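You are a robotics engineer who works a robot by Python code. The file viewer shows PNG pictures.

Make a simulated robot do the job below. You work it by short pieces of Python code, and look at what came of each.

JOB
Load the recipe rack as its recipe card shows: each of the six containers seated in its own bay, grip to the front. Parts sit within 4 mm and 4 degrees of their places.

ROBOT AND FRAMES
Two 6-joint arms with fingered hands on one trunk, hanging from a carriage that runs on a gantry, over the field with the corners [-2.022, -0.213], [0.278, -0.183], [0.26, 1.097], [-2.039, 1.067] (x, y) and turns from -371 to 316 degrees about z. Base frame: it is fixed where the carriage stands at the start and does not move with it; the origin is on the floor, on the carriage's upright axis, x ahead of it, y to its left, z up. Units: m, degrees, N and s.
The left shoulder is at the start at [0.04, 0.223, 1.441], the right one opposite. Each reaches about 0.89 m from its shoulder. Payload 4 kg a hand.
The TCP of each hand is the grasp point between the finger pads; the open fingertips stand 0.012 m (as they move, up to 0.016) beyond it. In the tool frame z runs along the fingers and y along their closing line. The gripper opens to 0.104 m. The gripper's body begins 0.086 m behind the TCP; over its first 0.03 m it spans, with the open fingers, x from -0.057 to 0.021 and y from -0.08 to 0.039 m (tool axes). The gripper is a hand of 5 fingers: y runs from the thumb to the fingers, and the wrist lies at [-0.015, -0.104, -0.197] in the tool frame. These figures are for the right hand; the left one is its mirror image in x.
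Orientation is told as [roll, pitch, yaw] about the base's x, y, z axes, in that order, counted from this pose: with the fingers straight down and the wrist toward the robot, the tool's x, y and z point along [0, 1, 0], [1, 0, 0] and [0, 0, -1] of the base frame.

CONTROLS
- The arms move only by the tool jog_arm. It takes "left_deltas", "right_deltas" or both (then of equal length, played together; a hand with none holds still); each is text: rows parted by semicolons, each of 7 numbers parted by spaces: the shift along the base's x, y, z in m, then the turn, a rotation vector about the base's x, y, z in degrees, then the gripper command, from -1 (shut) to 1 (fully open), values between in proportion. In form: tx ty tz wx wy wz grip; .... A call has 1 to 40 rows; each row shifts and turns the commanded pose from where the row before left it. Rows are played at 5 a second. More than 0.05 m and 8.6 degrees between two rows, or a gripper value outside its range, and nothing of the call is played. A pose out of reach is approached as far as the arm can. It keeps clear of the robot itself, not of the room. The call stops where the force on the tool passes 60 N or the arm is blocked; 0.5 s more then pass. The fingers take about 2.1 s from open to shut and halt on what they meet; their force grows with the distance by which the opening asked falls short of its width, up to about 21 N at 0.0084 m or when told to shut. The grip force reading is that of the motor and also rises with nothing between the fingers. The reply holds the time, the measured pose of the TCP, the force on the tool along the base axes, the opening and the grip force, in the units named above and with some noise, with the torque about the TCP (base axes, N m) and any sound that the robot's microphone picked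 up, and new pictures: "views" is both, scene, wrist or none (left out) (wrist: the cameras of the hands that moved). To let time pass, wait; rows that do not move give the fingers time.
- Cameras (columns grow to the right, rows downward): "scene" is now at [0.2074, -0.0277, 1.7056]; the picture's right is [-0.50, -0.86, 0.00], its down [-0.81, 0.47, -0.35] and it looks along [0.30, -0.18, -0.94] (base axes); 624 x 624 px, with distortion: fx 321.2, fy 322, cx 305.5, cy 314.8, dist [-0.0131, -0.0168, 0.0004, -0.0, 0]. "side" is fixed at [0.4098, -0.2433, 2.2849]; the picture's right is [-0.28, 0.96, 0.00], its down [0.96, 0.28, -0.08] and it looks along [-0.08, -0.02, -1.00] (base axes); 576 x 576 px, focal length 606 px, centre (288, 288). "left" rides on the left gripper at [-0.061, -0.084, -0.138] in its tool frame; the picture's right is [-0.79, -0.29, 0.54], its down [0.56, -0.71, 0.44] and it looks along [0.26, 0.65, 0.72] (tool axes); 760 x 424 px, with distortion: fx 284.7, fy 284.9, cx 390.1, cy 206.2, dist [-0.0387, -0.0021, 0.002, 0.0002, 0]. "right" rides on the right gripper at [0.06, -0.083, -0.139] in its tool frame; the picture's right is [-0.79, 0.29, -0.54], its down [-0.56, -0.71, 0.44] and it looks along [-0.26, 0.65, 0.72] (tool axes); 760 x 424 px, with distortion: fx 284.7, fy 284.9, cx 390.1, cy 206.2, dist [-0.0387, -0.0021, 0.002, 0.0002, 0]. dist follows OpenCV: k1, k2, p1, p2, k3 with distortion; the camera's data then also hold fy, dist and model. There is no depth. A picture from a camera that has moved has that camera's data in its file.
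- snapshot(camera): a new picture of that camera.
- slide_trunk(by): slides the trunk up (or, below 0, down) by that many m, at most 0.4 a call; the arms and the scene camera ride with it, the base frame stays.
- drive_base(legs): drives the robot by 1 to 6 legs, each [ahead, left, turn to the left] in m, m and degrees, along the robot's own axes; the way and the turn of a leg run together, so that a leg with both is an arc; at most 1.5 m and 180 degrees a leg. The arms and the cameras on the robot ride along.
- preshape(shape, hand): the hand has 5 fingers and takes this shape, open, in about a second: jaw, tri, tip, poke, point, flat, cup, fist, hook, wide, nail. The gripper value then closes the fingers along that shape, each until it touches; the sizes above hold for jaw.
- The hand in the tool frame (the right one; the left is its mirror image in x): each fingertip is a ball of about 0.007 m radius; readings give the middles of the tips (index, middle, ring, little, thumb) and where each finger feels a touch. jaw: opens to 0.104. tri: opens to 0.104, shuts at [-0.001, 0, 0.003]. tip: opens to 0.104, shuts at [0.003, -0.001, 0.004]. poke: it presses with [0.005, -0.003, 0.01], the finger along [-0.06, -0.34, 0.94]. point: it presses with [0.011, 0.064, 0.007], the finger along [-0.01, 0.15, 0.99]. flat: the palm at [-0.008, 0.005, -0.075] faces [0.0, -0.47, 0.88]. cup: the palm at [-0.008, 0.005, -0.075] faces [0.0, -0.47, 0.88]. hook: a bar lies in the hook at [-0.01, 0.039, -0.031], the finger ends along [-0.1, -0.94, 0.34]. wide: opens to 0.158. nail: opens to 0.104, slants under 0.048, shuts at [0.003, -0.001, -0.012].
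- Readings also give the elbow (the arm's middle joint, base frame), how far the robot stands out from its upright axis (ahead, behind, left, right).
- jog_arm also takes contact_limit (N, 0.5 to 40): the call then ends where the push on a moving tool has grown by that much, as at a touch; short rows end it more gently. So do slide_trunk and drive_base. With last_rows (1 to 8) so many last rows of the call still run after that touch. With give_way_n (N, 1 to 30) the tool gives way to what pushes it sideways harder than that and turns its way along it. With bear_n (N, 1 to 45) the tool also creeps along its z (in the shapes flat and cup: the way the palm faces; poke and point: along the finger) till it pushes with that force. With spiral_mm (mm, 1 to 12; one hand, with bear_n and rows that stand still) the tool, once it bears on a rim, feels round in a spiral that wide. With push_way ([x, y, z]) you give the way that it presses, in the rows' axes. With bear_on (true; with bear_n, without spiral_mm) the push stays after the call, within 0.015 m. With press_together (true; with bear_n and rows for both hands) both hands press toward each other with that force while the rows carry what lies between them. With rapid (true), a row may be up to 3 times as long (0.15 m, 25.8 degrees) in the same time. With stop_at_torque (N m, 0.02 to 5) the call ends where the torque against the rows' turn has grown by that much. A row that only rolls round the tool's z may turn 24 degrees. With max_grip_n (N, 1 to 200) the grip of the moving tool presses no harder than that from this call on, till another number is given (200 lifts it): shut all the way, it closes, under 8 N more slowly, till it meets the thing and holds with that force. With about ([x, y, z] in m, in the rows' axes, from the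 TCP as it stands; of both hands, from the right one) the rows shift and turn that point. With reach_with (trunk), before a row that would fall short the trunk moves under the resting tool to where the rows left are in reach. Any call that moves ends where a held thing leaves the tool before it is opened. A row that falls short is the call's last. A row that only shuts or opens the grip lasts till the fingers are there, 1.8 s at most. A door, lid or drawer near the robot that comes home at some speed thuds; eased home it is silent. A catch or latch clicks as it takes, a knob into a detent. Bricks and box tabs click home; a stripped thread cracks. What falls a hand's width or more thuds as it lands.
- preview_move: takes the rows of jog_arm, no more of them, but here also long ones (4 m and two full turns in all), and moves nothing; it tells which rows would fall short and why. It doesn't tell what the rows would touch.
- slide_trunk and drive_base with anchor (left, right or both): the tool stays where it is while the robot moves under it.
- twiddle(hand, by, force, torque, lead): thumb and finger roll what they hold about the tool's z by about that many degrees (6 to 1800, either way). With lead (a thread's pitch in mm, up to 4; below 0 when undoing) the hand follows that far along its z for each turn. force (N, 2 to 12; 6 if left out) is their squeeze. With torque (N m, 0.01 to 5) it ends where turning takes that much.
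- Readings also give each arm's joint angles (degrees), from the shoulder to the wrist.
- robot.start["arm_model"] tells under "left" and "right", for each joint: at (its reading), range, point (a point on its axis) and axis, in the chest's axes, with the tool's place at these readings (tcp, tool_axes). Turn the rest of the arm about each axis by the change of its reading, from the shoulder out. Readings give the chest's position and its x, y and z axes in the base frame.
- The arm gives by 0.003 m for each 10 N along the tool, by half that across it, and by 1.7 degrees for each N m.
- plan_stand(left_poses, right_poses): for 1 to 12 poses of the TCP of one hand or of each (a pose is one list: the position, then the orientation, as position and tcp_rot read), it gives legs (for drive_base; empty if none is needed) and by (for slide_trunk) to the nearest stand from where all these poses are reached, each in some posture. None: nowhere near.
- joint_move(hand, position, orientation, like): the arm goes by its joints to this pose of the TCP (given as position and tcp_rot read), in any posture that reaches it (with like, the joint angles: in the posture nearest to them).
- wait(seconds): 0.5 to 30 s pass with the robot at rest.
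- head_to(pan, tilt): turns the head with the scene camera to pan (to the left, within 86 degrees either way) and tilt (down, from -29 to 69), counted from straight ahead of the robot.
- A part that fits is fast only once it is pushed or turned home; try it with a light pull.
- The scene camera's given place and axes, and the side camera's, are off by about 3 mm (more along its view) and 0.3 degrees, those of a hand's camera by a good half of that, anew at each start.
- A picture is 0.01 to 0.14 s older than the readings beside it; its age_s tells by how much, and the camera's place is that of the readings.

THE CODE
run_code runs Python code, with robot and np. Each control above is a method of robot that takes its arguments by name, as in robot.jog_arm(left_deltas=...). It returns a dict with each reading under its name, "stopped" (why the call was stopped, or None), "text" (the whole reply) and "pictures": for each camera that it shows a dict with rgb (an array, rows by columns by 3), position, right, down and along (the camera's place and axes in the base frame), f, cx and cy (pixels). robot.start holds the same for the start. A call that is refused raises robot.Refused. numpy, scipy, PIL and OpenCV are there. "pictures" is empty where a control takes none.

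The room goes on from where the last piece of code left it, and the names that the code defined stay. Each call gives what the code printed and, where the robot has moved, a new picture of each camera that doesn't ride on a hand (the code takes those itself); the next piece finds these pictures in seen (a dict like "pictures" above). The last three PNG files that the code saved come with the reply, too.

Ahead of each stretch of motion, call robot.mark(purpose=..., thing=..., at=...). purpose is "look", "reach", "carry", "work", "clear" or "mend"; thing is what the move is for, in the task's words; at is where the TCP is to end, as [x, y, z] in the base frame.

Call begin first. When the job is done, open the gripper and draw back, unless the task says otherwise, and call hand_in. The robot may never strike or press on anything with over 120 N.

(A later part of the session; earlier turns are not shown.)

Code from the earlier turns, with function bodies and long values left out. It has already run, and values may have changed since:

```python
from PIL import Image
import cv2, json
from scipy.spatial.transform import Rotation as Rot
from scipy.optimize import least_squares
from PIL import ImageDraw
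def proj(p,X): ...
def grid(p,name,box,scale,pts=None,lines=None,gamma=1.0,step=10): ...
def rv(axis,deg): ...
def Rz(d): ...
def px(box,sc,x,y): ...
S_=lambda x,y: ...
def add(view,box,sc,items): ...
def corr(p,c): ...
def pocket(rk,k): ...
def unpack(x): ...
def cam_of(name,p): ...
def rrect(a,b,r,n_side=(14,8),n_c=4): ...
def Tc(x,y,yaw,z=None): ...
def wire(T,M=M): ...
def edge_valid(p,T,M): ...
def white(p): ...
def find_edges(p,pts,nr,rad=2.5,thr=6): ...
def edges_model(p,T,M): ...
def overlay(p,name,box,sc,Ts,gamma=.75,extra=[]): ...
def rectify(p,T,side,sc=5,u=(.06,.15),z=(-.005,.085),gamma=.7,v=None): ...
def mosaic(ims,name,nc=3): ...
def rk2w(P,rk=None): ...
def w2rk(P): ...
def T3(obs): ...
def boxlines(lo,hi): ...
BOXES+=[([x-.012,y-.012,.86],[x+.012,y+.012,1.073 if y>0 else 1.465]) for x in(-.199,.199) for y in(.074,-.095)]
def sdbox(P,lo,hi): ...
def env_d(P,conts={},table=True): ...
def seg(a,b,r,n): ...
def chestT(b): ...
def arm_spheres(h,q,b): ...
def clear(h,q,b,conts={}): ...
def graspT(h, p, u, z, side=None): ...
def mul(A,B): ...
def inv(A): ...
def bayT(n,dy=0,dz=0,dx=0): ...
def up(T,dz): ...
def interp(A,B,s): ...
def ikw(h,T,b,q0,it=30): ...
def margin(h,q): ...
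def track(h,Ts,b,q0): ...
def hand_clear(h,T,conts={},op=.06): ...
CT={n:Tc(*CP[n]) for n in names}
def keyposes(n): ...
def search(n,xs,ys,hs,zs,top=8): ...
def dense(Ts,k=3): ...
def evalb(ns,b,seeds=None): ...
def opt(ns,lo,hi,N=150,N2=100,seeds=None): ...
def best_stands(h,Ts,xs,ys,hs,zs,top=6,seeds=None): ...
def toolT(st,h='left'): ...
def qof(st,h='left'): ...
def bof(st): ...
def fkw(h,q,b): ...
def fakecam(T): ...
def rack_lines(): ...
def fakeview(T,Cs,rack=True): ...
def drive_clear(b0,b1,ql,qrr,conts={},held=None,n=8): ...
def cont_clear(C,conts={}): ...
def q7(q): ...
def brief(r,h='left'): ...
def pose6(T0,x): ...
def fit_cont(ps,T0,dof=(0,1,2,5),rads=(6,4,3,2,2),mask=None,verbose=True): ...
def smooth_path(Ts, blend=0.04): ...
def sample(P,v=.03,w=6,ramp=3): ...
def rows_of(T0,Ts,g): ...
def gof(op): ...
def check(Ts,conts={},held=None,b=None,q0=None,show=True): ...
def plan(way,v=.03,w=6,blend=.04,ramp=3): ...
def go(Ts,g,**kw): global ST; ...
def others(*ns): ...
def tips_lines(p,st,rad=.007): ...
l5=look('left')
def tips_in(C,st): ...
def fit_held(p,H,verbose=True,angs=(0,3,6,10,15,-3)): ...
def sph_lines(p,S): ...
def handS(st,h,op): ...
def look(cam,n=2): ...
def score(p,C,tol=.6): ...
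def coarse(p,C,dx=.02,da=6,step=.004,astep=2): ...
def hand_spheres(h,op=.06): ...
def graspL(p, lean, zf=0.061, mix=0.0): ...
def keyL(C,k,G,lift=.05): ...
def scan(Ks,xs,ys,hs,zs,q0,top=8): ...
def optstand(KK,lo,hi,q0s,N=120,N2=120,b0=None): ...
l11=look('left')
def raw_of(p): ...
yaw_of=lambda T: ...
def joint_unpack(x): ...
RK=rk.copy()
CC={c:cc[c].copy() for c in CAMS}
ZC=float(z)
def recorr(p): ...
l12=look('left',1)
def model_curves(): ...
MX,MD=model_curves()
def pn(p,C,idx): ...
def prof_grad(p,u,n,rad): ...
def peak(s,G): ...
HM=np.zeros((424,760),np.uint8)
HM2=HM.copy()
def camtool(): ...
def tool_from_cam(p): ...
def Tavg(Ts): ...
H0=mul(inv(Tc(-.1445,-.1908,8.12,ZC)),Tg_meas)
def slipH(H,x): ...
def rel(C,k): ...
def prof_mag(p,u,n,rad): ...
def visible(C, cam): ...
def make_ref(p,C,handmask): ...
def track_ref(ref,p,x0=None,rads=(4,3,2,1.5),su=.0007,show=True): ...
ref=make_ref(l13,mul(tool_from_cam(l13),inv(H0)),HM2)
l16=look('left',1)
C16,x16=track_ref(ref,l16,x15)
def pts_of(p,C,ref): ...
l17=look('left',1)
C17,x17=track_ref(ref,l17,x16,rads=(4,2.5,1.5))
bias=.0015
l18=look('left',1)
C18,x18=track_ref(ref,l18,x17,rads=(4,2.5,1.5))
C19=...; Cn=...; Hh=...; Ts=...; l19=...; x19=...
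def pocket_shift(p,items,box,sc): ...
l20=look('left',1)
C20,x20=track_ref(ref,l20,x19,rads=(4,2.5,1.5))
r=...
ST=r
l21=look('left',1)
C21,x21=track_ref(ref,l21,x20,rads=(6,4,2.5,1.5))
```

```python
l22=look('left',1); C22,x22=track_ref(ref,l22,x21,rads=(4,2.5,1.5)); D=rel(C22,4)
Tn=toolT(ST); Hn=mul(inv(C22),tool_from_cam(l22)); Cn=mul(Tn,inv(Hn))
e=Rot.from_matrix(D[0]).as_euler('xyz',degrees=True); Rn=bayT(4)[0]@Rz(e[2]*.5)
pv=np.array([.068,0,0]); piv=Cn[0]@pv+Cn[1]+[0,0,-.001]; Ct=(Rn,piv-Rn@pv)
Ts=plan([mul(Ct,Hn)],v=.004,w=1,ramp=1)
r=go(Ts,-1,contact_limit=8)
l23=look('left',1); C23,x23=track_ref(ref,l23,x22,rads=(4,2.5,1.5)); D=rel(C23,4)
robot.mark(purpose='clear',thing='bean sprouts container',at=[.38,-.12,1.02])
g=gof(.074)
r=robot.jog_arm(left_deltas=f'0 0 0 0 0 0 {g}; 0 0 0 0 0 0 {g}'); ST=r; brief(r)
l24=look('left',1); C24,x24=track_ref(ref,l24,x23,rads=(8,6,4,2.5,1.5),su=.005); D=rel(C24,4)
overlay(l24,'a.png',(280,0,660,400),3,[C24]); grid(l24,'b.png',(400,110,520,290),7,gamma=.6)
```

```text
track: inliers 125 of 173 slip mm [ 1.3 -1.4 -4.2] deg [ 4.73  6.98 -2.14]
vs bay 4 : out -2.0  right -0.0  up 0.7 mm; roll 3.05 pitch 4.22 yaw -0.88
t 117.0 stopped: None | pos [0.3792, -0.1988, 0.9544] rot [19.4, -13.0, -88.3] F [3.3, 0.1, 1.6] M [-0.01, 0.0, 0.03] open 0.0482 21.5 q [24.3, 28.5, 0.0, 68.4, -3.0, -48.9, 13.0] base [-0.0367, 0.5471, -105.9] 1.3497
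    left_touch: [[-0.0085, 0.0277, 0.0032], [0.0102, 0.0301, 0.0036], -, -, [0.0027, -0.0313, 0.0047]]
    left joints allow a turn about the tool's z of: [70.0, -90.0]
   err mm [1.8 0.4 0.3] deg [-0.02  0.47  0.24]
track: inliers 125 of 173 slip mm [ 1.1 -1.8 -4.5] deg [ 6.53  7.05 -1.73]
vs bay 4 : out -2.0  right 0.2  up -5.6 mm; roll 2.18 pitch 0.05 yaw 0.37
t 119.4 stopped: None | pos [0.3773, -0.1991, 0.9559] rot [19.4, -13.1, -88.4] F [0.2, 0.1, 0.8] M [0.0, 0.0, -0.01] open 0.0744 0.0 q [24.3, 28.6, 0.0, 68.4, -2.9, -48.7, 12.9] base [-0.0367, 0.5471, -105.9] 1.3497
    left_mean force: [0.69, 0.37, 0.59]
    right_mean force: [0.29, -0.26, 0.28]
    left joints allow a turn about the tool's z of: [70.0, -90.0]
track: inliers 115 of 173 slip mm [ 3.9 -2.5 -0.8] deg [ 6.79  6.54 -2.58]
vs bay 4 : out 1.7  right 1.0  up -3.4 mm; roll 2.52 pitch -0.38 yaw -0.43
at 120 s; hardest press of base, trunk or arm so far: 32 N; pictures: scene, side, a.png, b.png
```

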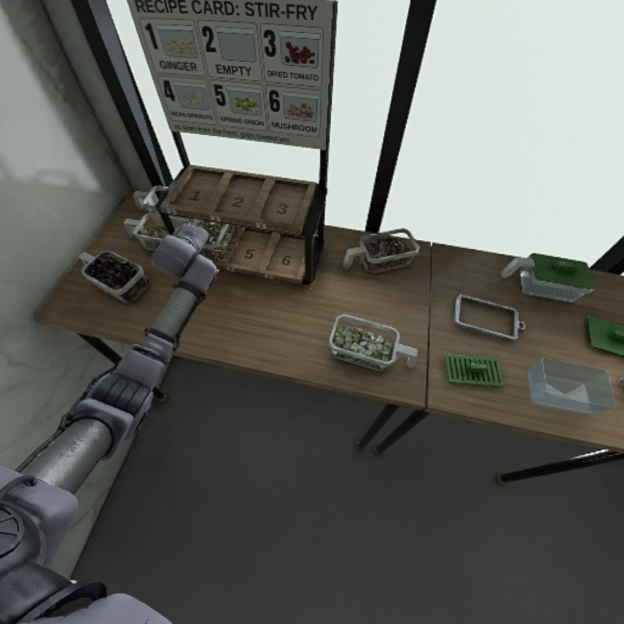

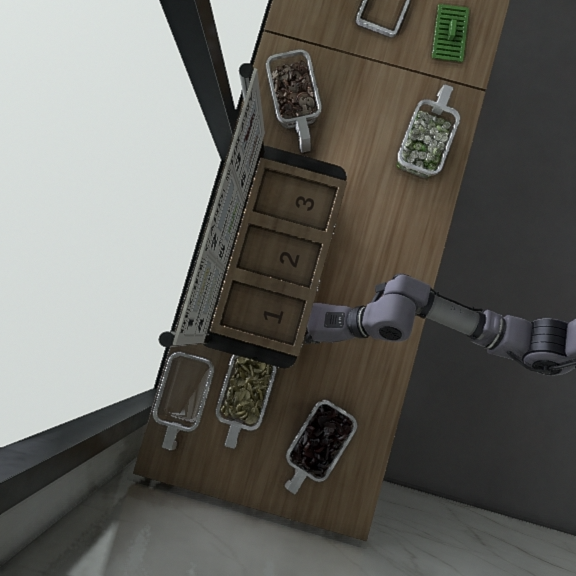

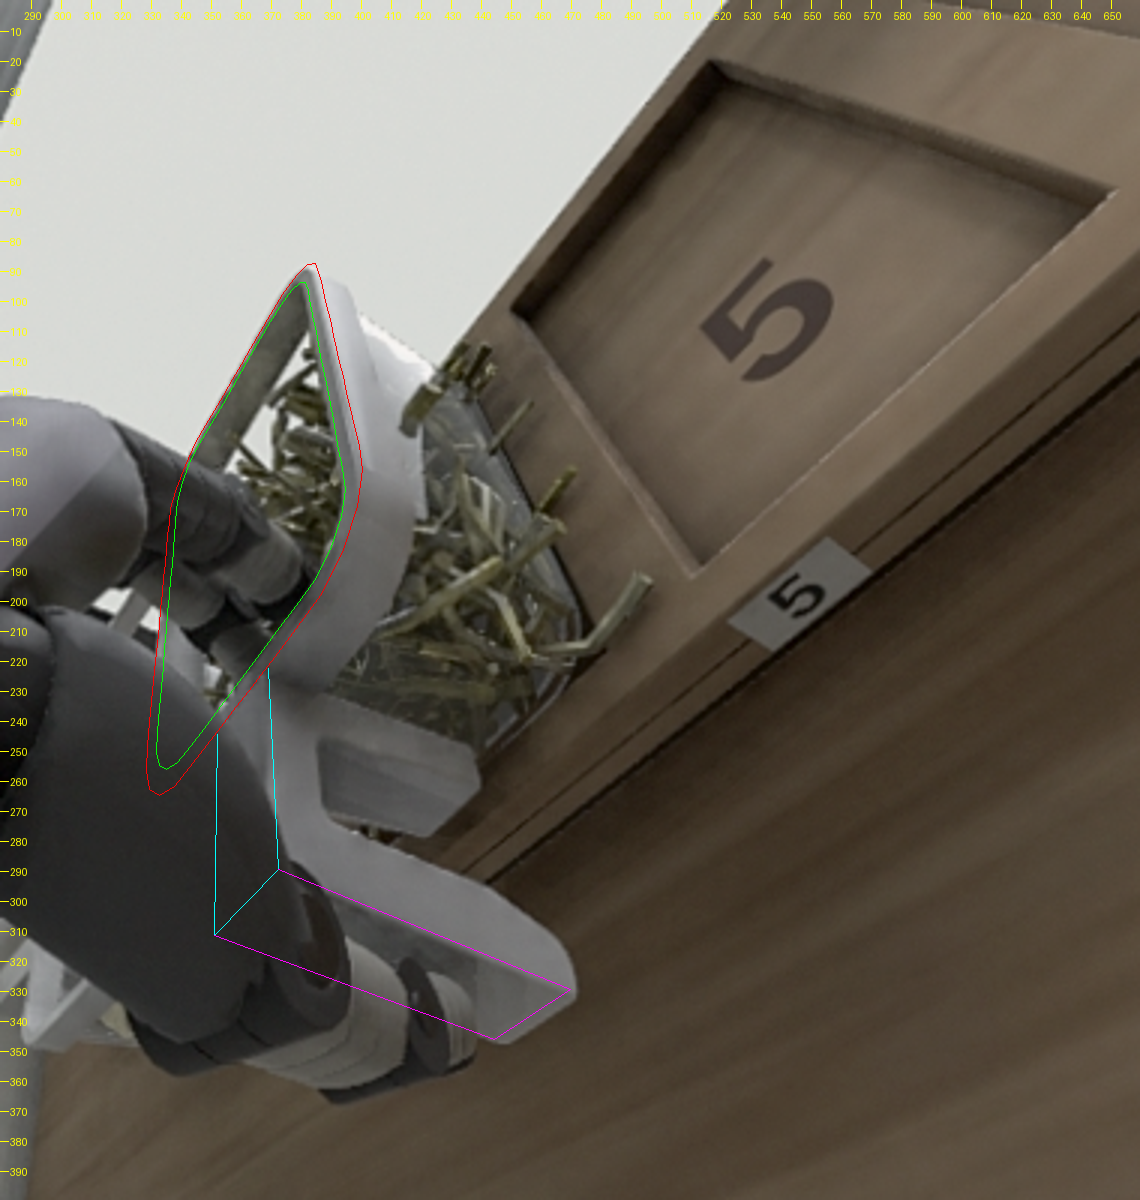

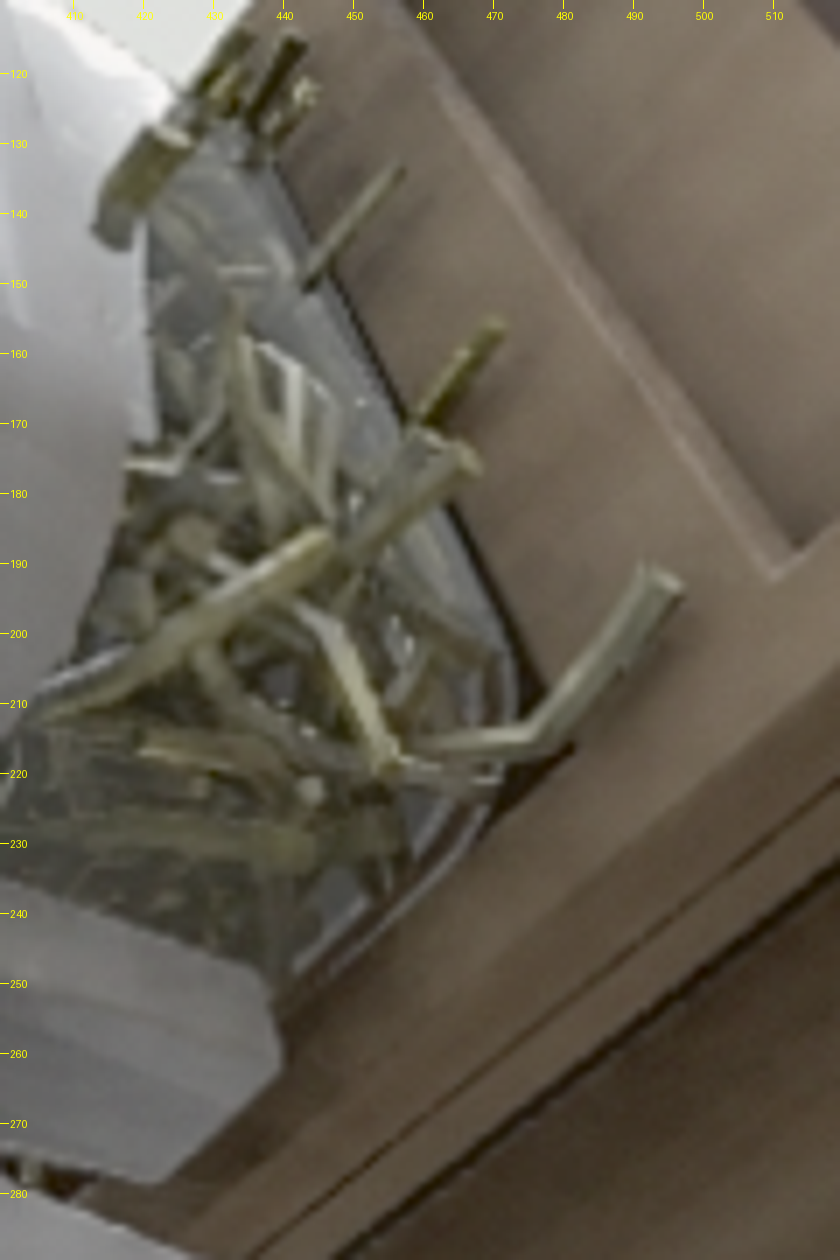

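```python
RK[7]=.907; BOXES[1]=([-.18,-.089,.888],[.18,.09,RK[7]])
def rot_about(T,pt,R,d=(0,0,0)): return R@T[0],R@(T[1]-pt)+pt+np.array(d)
def retreatL(k,ang=14,dz=.008):
    T=toolT(ST); th=T[0]@np.array(ST['left_fingertips'][4])+T[1]; ax=Rz(RK[2])@[1,0,0]
    A=rot_about(T,th,rv(ax,-ang),(0,0,dz)); B=(A[0],A[1]+Rz(RK[2])@[0,.04,.014]); return A,B
A,B=retreatL(4); Cc=(B[0],B[1]+[-.03,.07,.02])
Ts=plan([A,B,Cc],v=.02,w=4,blend=.012,ramp=2)
Cs=bayT(4,0,-.008)
for T in Ts: print(hand_clear('left',T,op=.074)['rack'],((np.array(ST['left_fingertips'])[[0,1,4]]@T[0].T+T[1]-Cs[1])@Cs[0]*1000)[:,[0,2]].round().ravel())
qs,res=check(Ts)
if res['rack']>.008:
    r=go(Ts,gof(.074))
    l25=look('left',2); s25=look('scene',2)
    C25=fit_cont([l25,s25],Cs,dof=range(6),rads=(6,4,3,2,2)); rel(C25,4)
    overlay(l25,'a.png',(330,0,660,300),4,[C25],extra=rack_lines()[3:]); grid(l25,'b.png',(330,0,660,300),4,gamma=.7); overlay(s25,'c.png',(160,190,280,300),9,[C25])
```

```text
0.013 [ 59.  63.  61.  68. 146.  44.]
0.012 [ 60.  68.  62.  73. 147.  46.]
0.011 [ 62.  76.  64.  81. 147.  48.]
0.009 [ 63.  83.  66.  88. 147.  50.]
0.004 [ 74.  92.  77.  97. 156.  55.]
0.014 [ 92.  98.  95. 103. 173.  61.]
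0.026 [109. 104. 112. 109. 190.  67.]
0.038 [126. 109. 129. 114. 207.  72.]
0.052 [142. 114. 145. 119. 224.  76.]
0.067 [159. 118. 162. 123. 240.  81.]
0.078 [170. 121. 173. 126. 251.  84.]
0.083 [175. 123. 178. 128. 257.  86.]
rows 12 margin 30 maxstep 5.4 end [ -7.  38. 105. -17. -51.  43.] {'rack': 0.004, 'table': 0.075}
at 120 s; hardest press of base, trunk or arm so far: 32 N; pictures: none, as the robot has not moved
```

```python
def retreatL(ang=20,dz=.003,rise=.006):
    T=toolT(ST); th=T[0]@np.array(ST['left_fingertips'][4])+T[1]; ax=Rz(RK[2])@[1,0,0]
    A=rot_about(T,th,rv(ax,-ang),(0,0,dz)); B=(A[0],A[1]+Rz(RK[2])@[0,.04,rise]); return A,B
A,B=retreatL(); Cc=(B[0],B[1]+[-.03,.07,.03])
Ts=plan([A,B,Cc],v=.02,w=4.5,blend=.012,ramp=2)
for T in Ts: print(hand_clear('left',T,op=.074)['rack'],((np.array(ST['left_fingertips'])[[0,1,4]]@T[0].T+T[1]-Cs[1])@Cs[0]*1000)[:,[0,2]].round().ravel())
qs,res=check(Ts)
if res['rack']>.008:
    r=go(Ts,gof(.074))
    l25=look('left',2); s25=look('scene',2)
    C25=fit_cont([l25,s25],Cs,dof=range(6),rads=(6,4,3,2,2)); rel(C25,4)
    overlay(l25,'a.png',(330,0,660,300),4,[C25],extra=rack_lines()[3:]); grid(l25,'b.png',(330,0,660,300),4,gamma=.7); overlay(s25,'c.png',(160,190,280,300),9,[C25])
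```

```text
0.014 [ 59.  63.  61.  68. 146.  44.]
0.013 [ 60.  67.  62.  72. 147.  44.]
0.014 [ 62.  74.  65.  79. 147.  45.]
0.013 [ 65.  81.  68.  86. 147.  45.]
0.009 [ 67.  87.  70.  92. 147.  46.]
0.012 [ 79.  94.  83.  98. 156.  48.]
0.026 [ 98.  97. 101. 101. 175.  51.]
0.038 [116. 101. 119. 106. 192.  56.]
0.048 [132. 108. 135. 112. 209.  62.]
0.061 [148. 115. 151. 119. 225.  69.]
0.075 [164. 121. 167. 126. 241.  76.]
0.085 [174. 126. 178. 131. 251.  81.]
0.09 [180. 128. 183. 133. 257.  83.]
rows 13 margin 24 maxstep 8.6 end [-10.  38. 103. -27. -45.  53.] {'rack': 0.009, 'table': 0.074}
t 127.6 stopped: None | pos [0.3465, -0.0799, 1.0078] rot [19.4, -32.6, -88.6] F [0.1, -0.9, 0.0] M [0.01, 0.04, 0.03] open 0.0739 0.1 q [-10.0, 37.5, 0.0, 103.6, -26.4, -45.3, 52.7] base [-0.0367, 0.5471, -105.9] 1.3497
    left joints allow a turn about the tool's z of: [150.0, -140.0]
   err mm [-0.2  2.1 -1.1] deg [ 0.51 -0.26 -0.15]
fit [ 0.3818 -0.2995  0.899 ] rpy [ 2.28 -1.62 91.43] n 131 med 0.34
vs bay 4 : out 2.6  right -0.6  up -8.0 mm; roll 2.28 pitch -1.62 yaw 0.64
at 130 s; hardest press of base, trunk or arm so far: 32 N; pictures: scene, side, a.png, b.png, c.png
```

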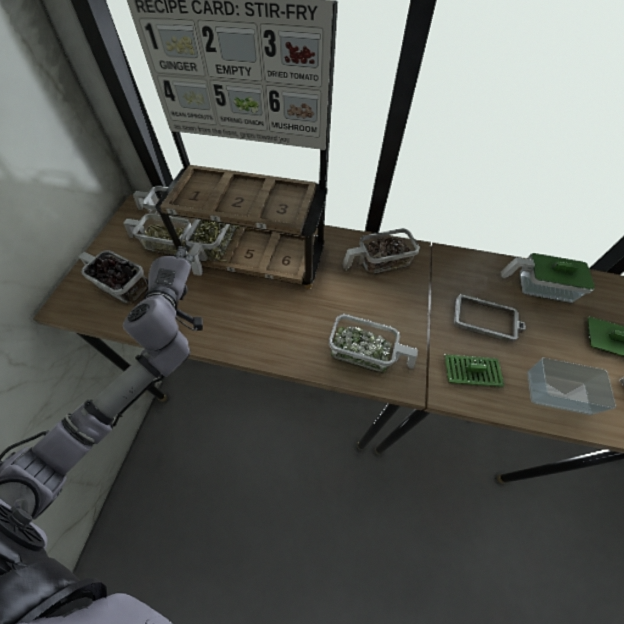

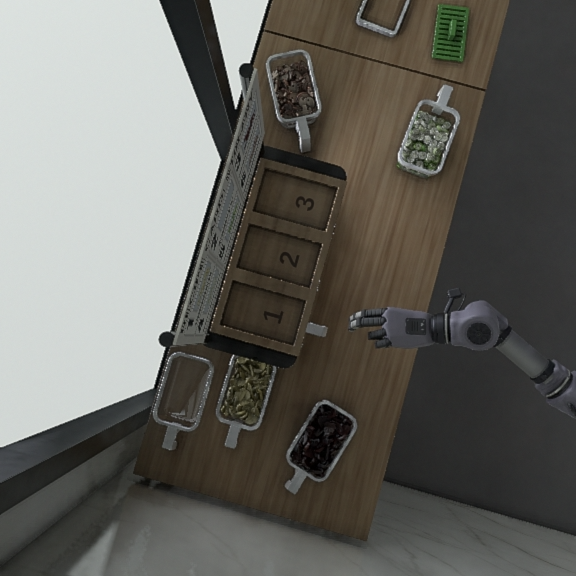

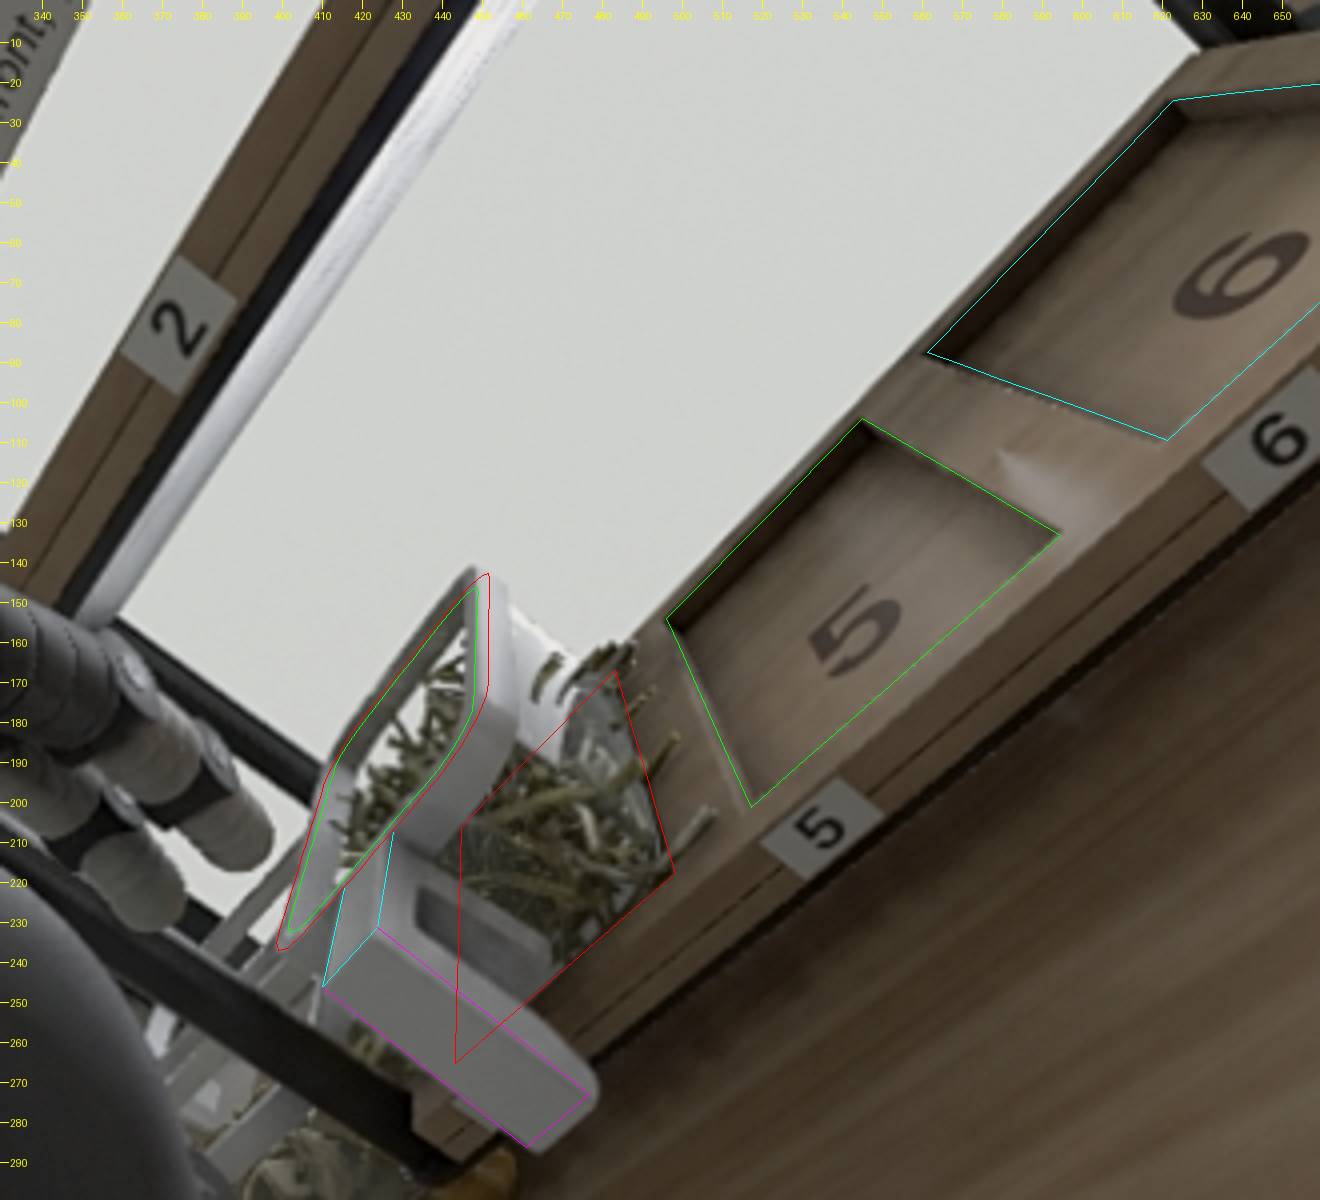

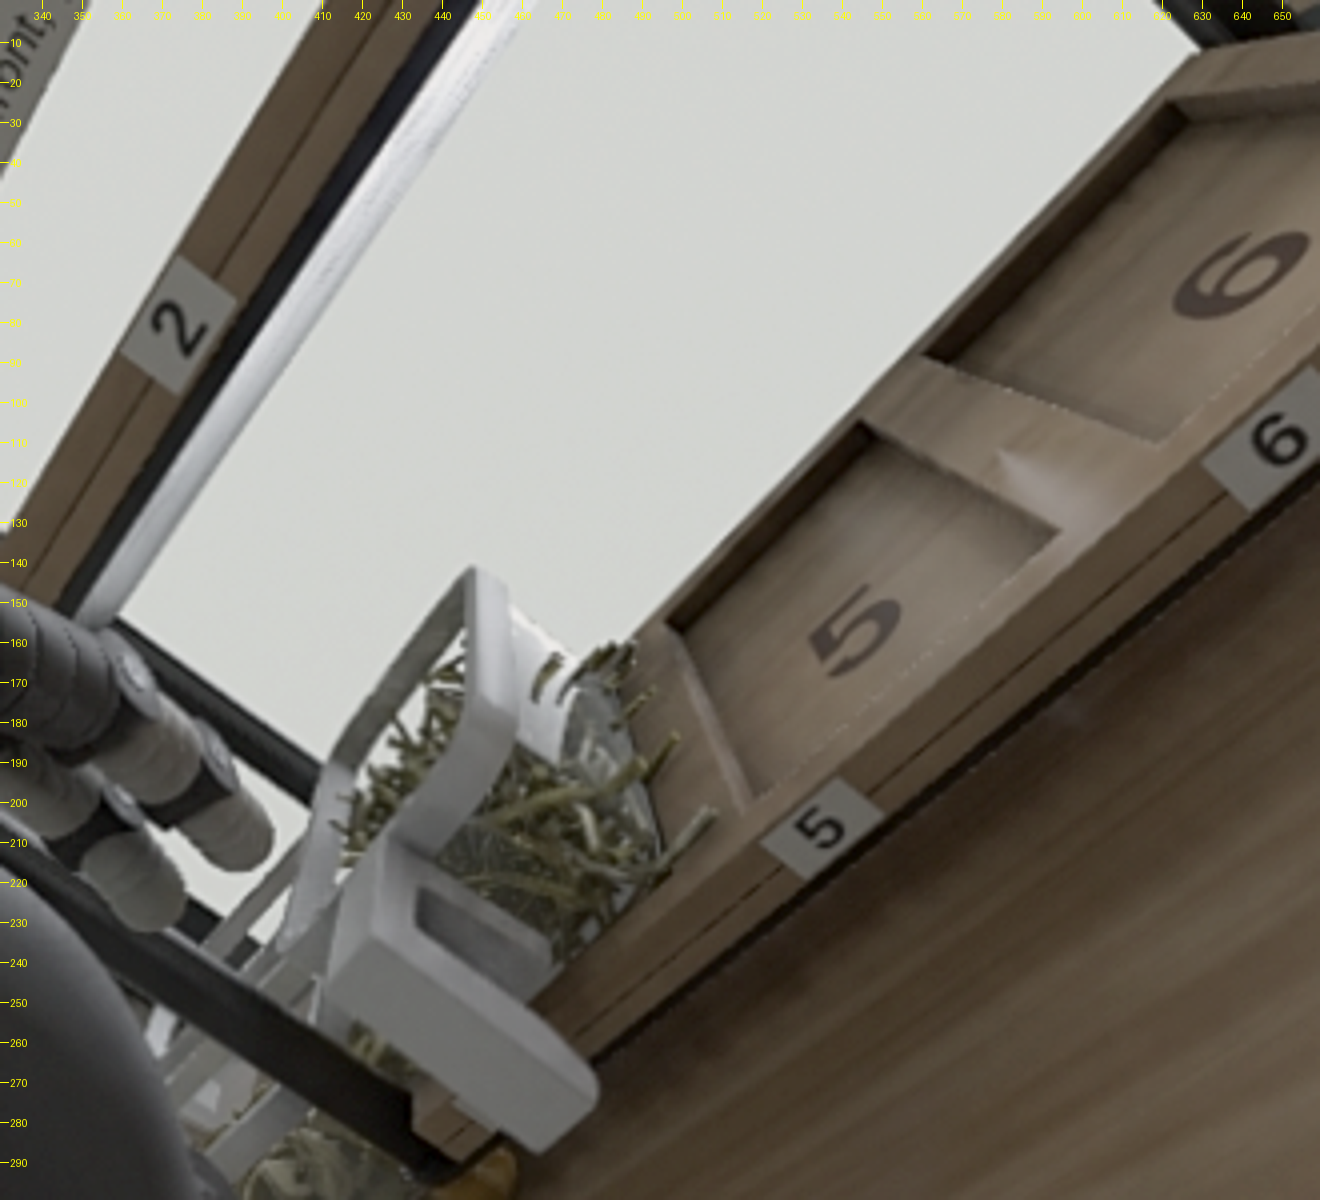

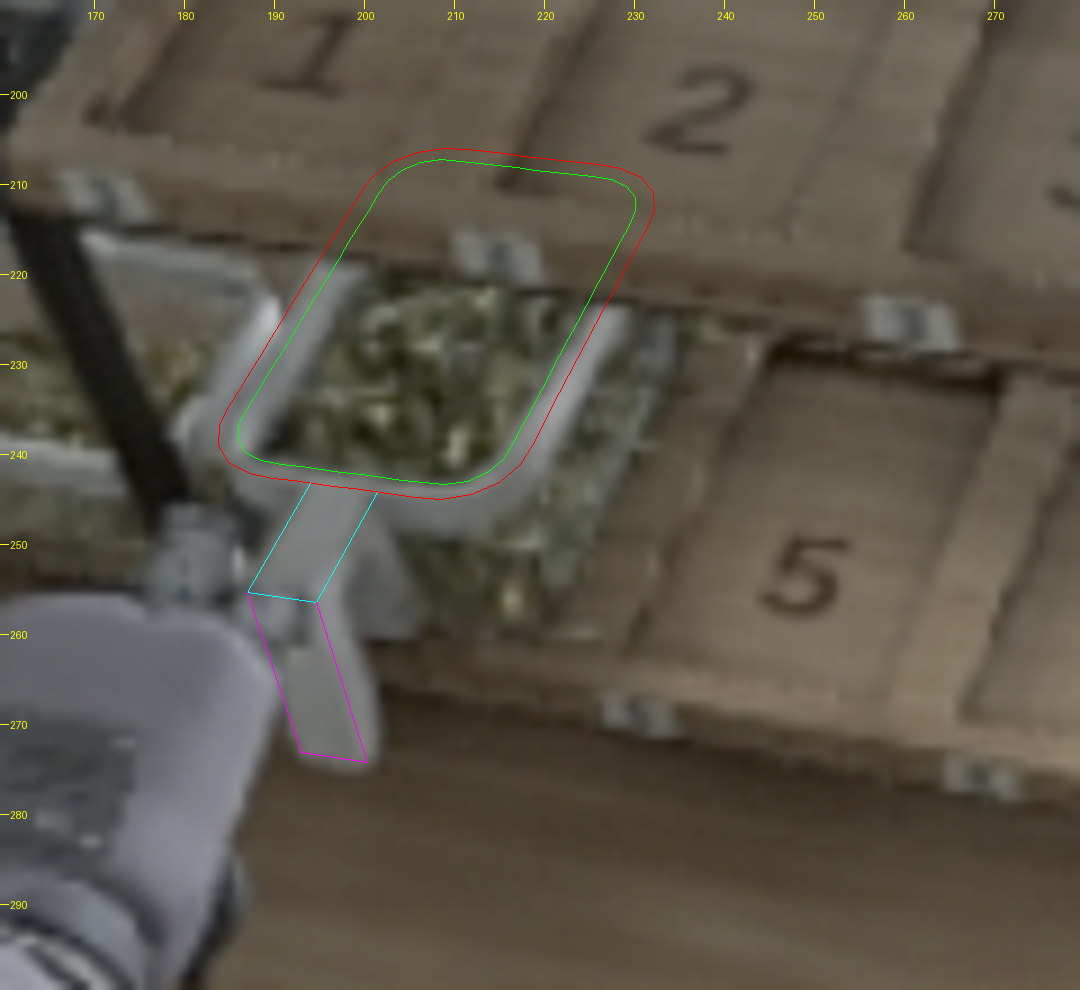

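```python
def fit_abs(ps,C0,dof=range(6),rads=(4,3,2,1.5),masks=None,show=True):
    C=C0; dof=list(dof); vis=[np.where(visible(C0,p['position']))[0] for p in ps]
    for rad in rads:
        data=[]
        for i,(p,idx) in enumerate(zip(ps,vis)):
            rr=rad if p['cam']=='left' else min(rad,1.5)
            u,n=pn(p,C,idx); s,G=prof_mag(p,u,n,rr); off,mag,ok=peak(s,G); ok&=mag>2.5
            h,w=p['rgb'].shape[:2]; ok&=(u[:,0]>3)&(u[:,0]<w-4)&(u[:,1]>3)&(u[:,1]<h-4)
            if masks and masks[i] is not None: ok&=masks[i](u,MX[idx]@C[0].T+C[1])
            data.append((p,idx,u+n*off[:,None],n,ok))
        def f(y):
            x=np.zeros(6); x[dof]=y; T=pose6(C,x)
            o=np.concatenate([((pn(p,T,idx)[0]-e)*n).sum(1)[ok] for p,idx,e,n,ok in data])/max(.5,rad/4); return np.sign(o)*np.sqrt(np.log1p(o*o))
        s=least_squares(f,np.zeros(len(dof)),x_scale=np.array([.001]*3+[.01]*3)[dof],max_nfev=12); x=np.zeros(6); x[dof]=s.x; C=pose6(C,x)
    if show: print('abs fit inliers',int((np.abs(s.fun)<1).sum()),'of',len(s.fun),'pos',C[1],'rpy',Rot.from_matrix(C[0]).as_euler('xyz',degrees=True).round(2))
    return C
def not_behind_rack(p):
    def m(u,X):
        ok=np.ones(len(X),bool)
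        for s in np.linspace(.01,.5,90):
            Q=w2rk(X+(p['position']-X)/np.linalg.norm(p['position']-X,axis=1)[:,None]*s); ok&=np.min([sdbox(Q,*b) for b in BOXES[2:]],axis=0)>.002
        return ok
    return m
hm=lambda u,X:HM[np.clip(u[:,1].astype(int),0,423),np.clip(u[:,0].astype(int),0,759)]==0
def handmask2(u,X): return ~((u[:,0]<400)&(u[:,1]<240))&~((u[:,0]<445)&(u[:,1]>290))&(u[:,0]>375)
l26=look('left',2); d26=look('side',2)
for ps,ms in(([l26],[handmask2]),([l26,d26],[handmask2,not_behind_rack(d26)])):
    C26=fit_abs(ps,bayT(4,.001,-.007),masks=ms); rel(C26,4)
l11c=recorr(l11); Ct=fit_abs([l11c],Tc(-.1445,-.1908,8.12,ZC),masks=[handmask2])
idx=np.where(visible(C26,l26['position']))[0]
grid(l26,'a.png',(385,130,520,300),8,gamma=.7,pts=pn(l26,C26,idx)[0])
overlay(d26,'b.png',(280,300,340,360),14,[bayT(4,0,-.008)])
```

```text
abs fit inliers 273 of 340 pos [ 0.378  -0.2976  0.9038] rpy [ 2.93 -0.91 91.43]
vs bay 4 : out 4.5  right 3.1  up -3.2 mm; roll 2.93 pitch -0.91 yaw 0.64
abs fit inliers 327 of 421 pos [ 0.3788 -0.2997  0.9033] rpy [ 2.85 -0.76 91.24]
vs bay 4 : out 2.5  right 2.3  up -3.7 mm; roll 2.85 pitch -0.76 yaw 0.45
abs fit inliers 205 of 287 pos [-0.1434 -0.1887  0.8615] rpy [ 0.85 -0.23  7.71]
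at 136 s; hardest press of base, trunk or arm so far: 32 N; pictures: a.png, b.png
```

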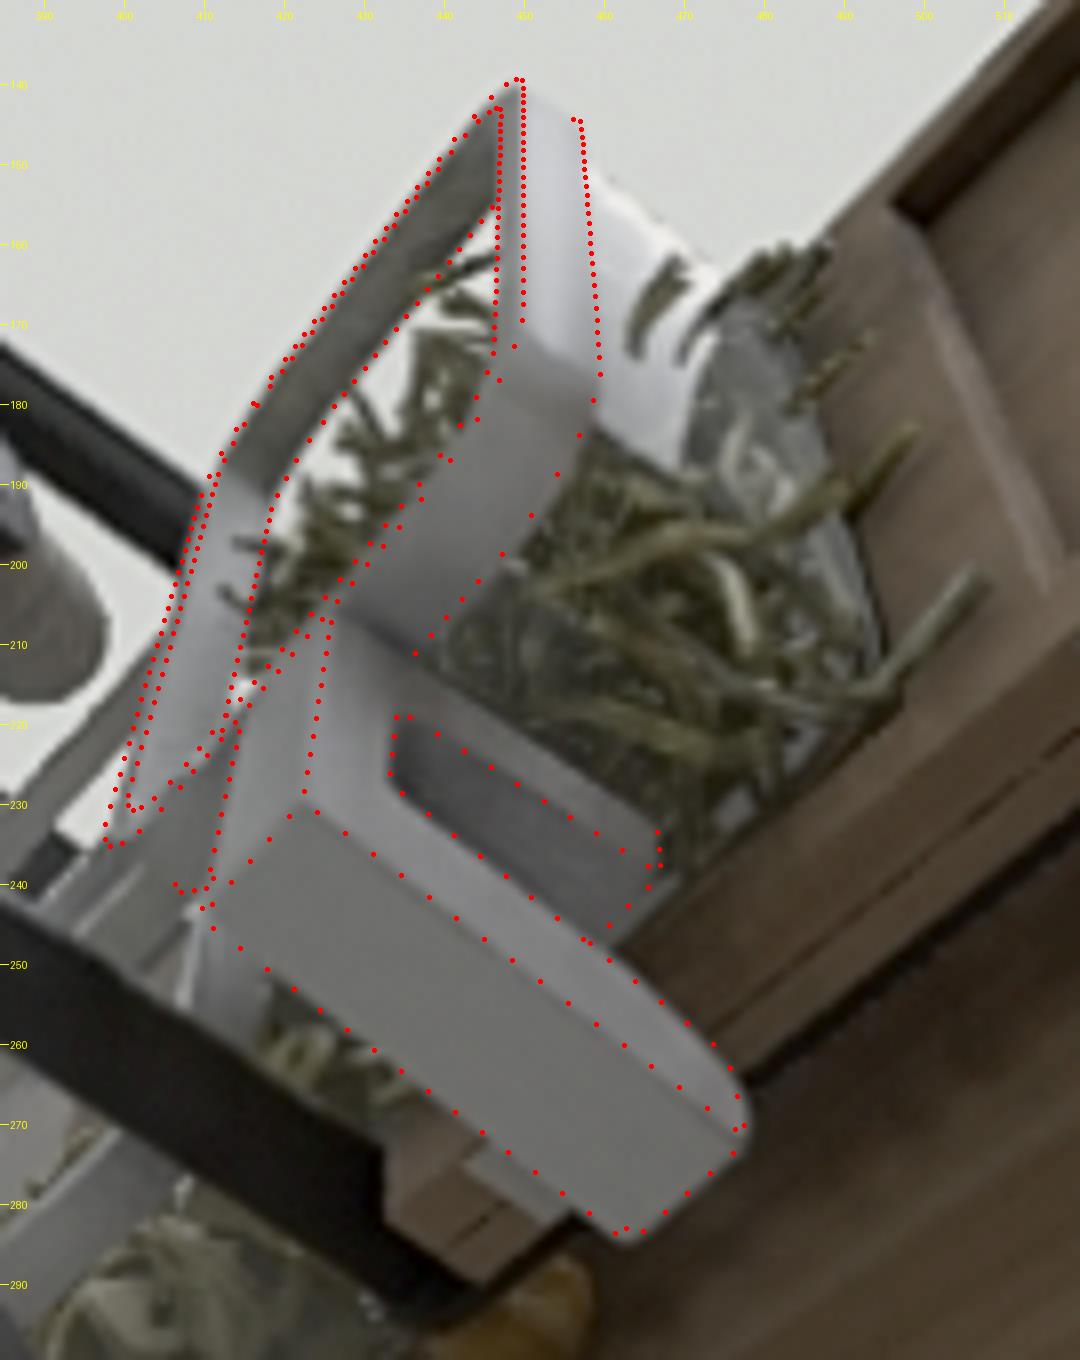

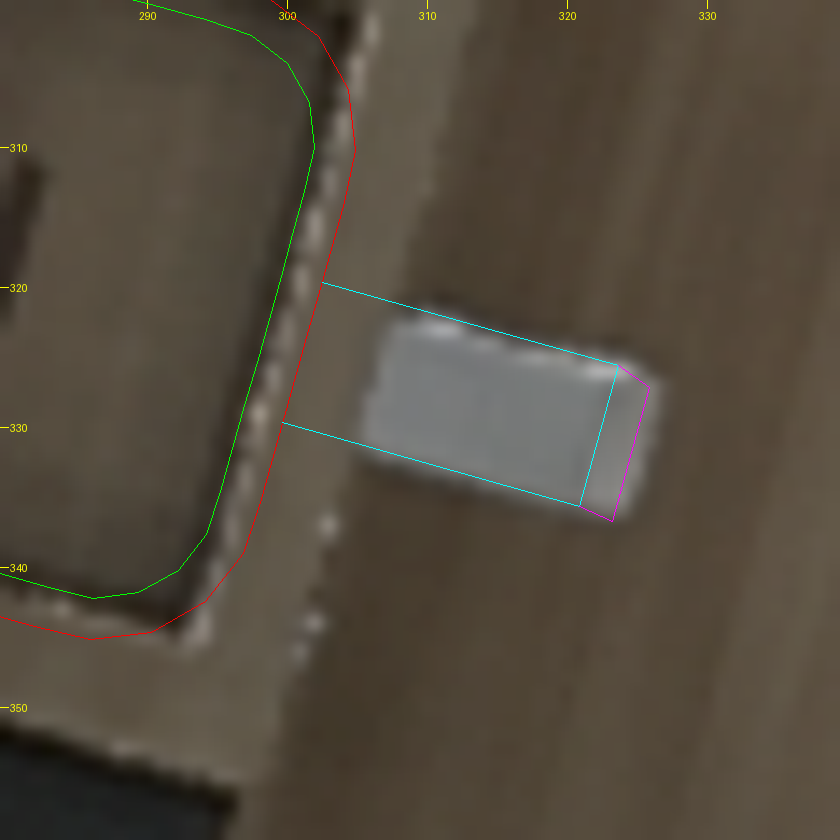

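```python
def rect_plane(p,T,z,xr,yr,sc=6,gamma=.65):
    X,Y=np.meshgrid(np.arange(xr[0],xr[1],.001/sc),np.arange(yr[1],yr[0],-.001/sc))
    W=np.c_[X.ravel(),Y.ravel(),np.full(X.size,z)]@T[0].T+T[1]; q=proj(p,W).astype(np.float32)
    im=cv2.remap(p['rgb'],q[:,0].reshape(X.shape),q[:,1].reshape(X.shape),cv2.INTER_CUBIC)
    im=Image.fromarray((255*(im/255.)**gamma).astype(np.uint8)); d=ImageDraw.Draw(im)
    for a in np.arange(np.ceil(xr[0]*100)/100,xr[1],.01):
        x=(a-xr[0])*1000*sc; d.text((x-6,0),str(int(round(a*1000))),fill=(255,255,0))
        for b in np.arange(np.ceil(yr[0]*100)/100,yr[1],.01):
            y=(yr[1]-b)*1000*sc; d.ellipse([x-1,y-1,x+1,y+1],fill=(255,0,0))
    for b in np.arange(np.ceil(yr[0]*100)/100,yr[1],.01): d.text((0,(yr[1]-b)*1000*sc-5),str(int(round(b*1000))),fill=(255,255,0))
    return im
Con=fit_abs([l11c],CT['onion'],dof=(0,1,5)); Csp=fit_abs([l12],Tc(-.1445,-.1908,8.12,ZC),dof=(0,1,5),masks=[lambda u,X:HM2[np.clip(u[:,1].astype(int),0,423),np.clip(u[:,0].astype(int),0,759)]==0])
l5c=corr(l5['raw'],CC['left']); l5c['cam']='left'; Cmu=fit_abs([l5c],CT['mush'],dof=(0,1,5))
mosaic([rect_plane(l11c,Con,0,(-.09,.03),(-.06,.06),5),rect_plane(l12,Csp,0,(-.03,.09),(-.06,.06),5),rect_plane(l5c,Cmu,0,(-.03,.09),(-.06,.06),5),rect_plane(l5c,Cmu,0,(-.09,.03),(-.06,.06),5)],'a.png',2)
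mosaic([rect_plane(l24,bayT(5),0,(-.095,.095),(-.06,.06),4),rect_plane(l24,bayT(5),-.008,(-.095,.095),(-.06,.06),4),rect_plane(l26,bayT(5),0,(-.095,.095),(-.06,.06),4),rect_plane(l26,bayT(5),-.008,(-.095,.095),(-.06,.06),4)],'b.png',2)
l27=look('left',2); C27=fit_abs([l27],C26,masks=[handmask2]); rel(C27,4)
grid(l27,'c.png',(440,150,530,260),11,gamma=.55)
```

```text
abs fit inliers 221 of 302 pos [-0.1168 -0.0608  0.8598] rpy [  0.     0.   174.85]
abs fit inliers 121 of 189 pos [-0.1453 -0.1909  0.8598] rpy [0.   0.   8.05]
abs fit inliers 251 of 312 pos [-0.1434 -0.3942  0.8598] rpy [ 0.    0.   29.02]
abs fit inliers 258 of 317 pos [ 0.3787 -0.2966  0.9039] rpy [ 3.29 -1.9  92.5 ]
vs bay 4 : out 5.5  right 2.4  up -3.1 mm; roll 3.29 pitch -1.90 yaw 1.71
at 141 s; hardest press of base, trunk or arm so far: 32 N; pictures: a.png, b.png, c.png
```

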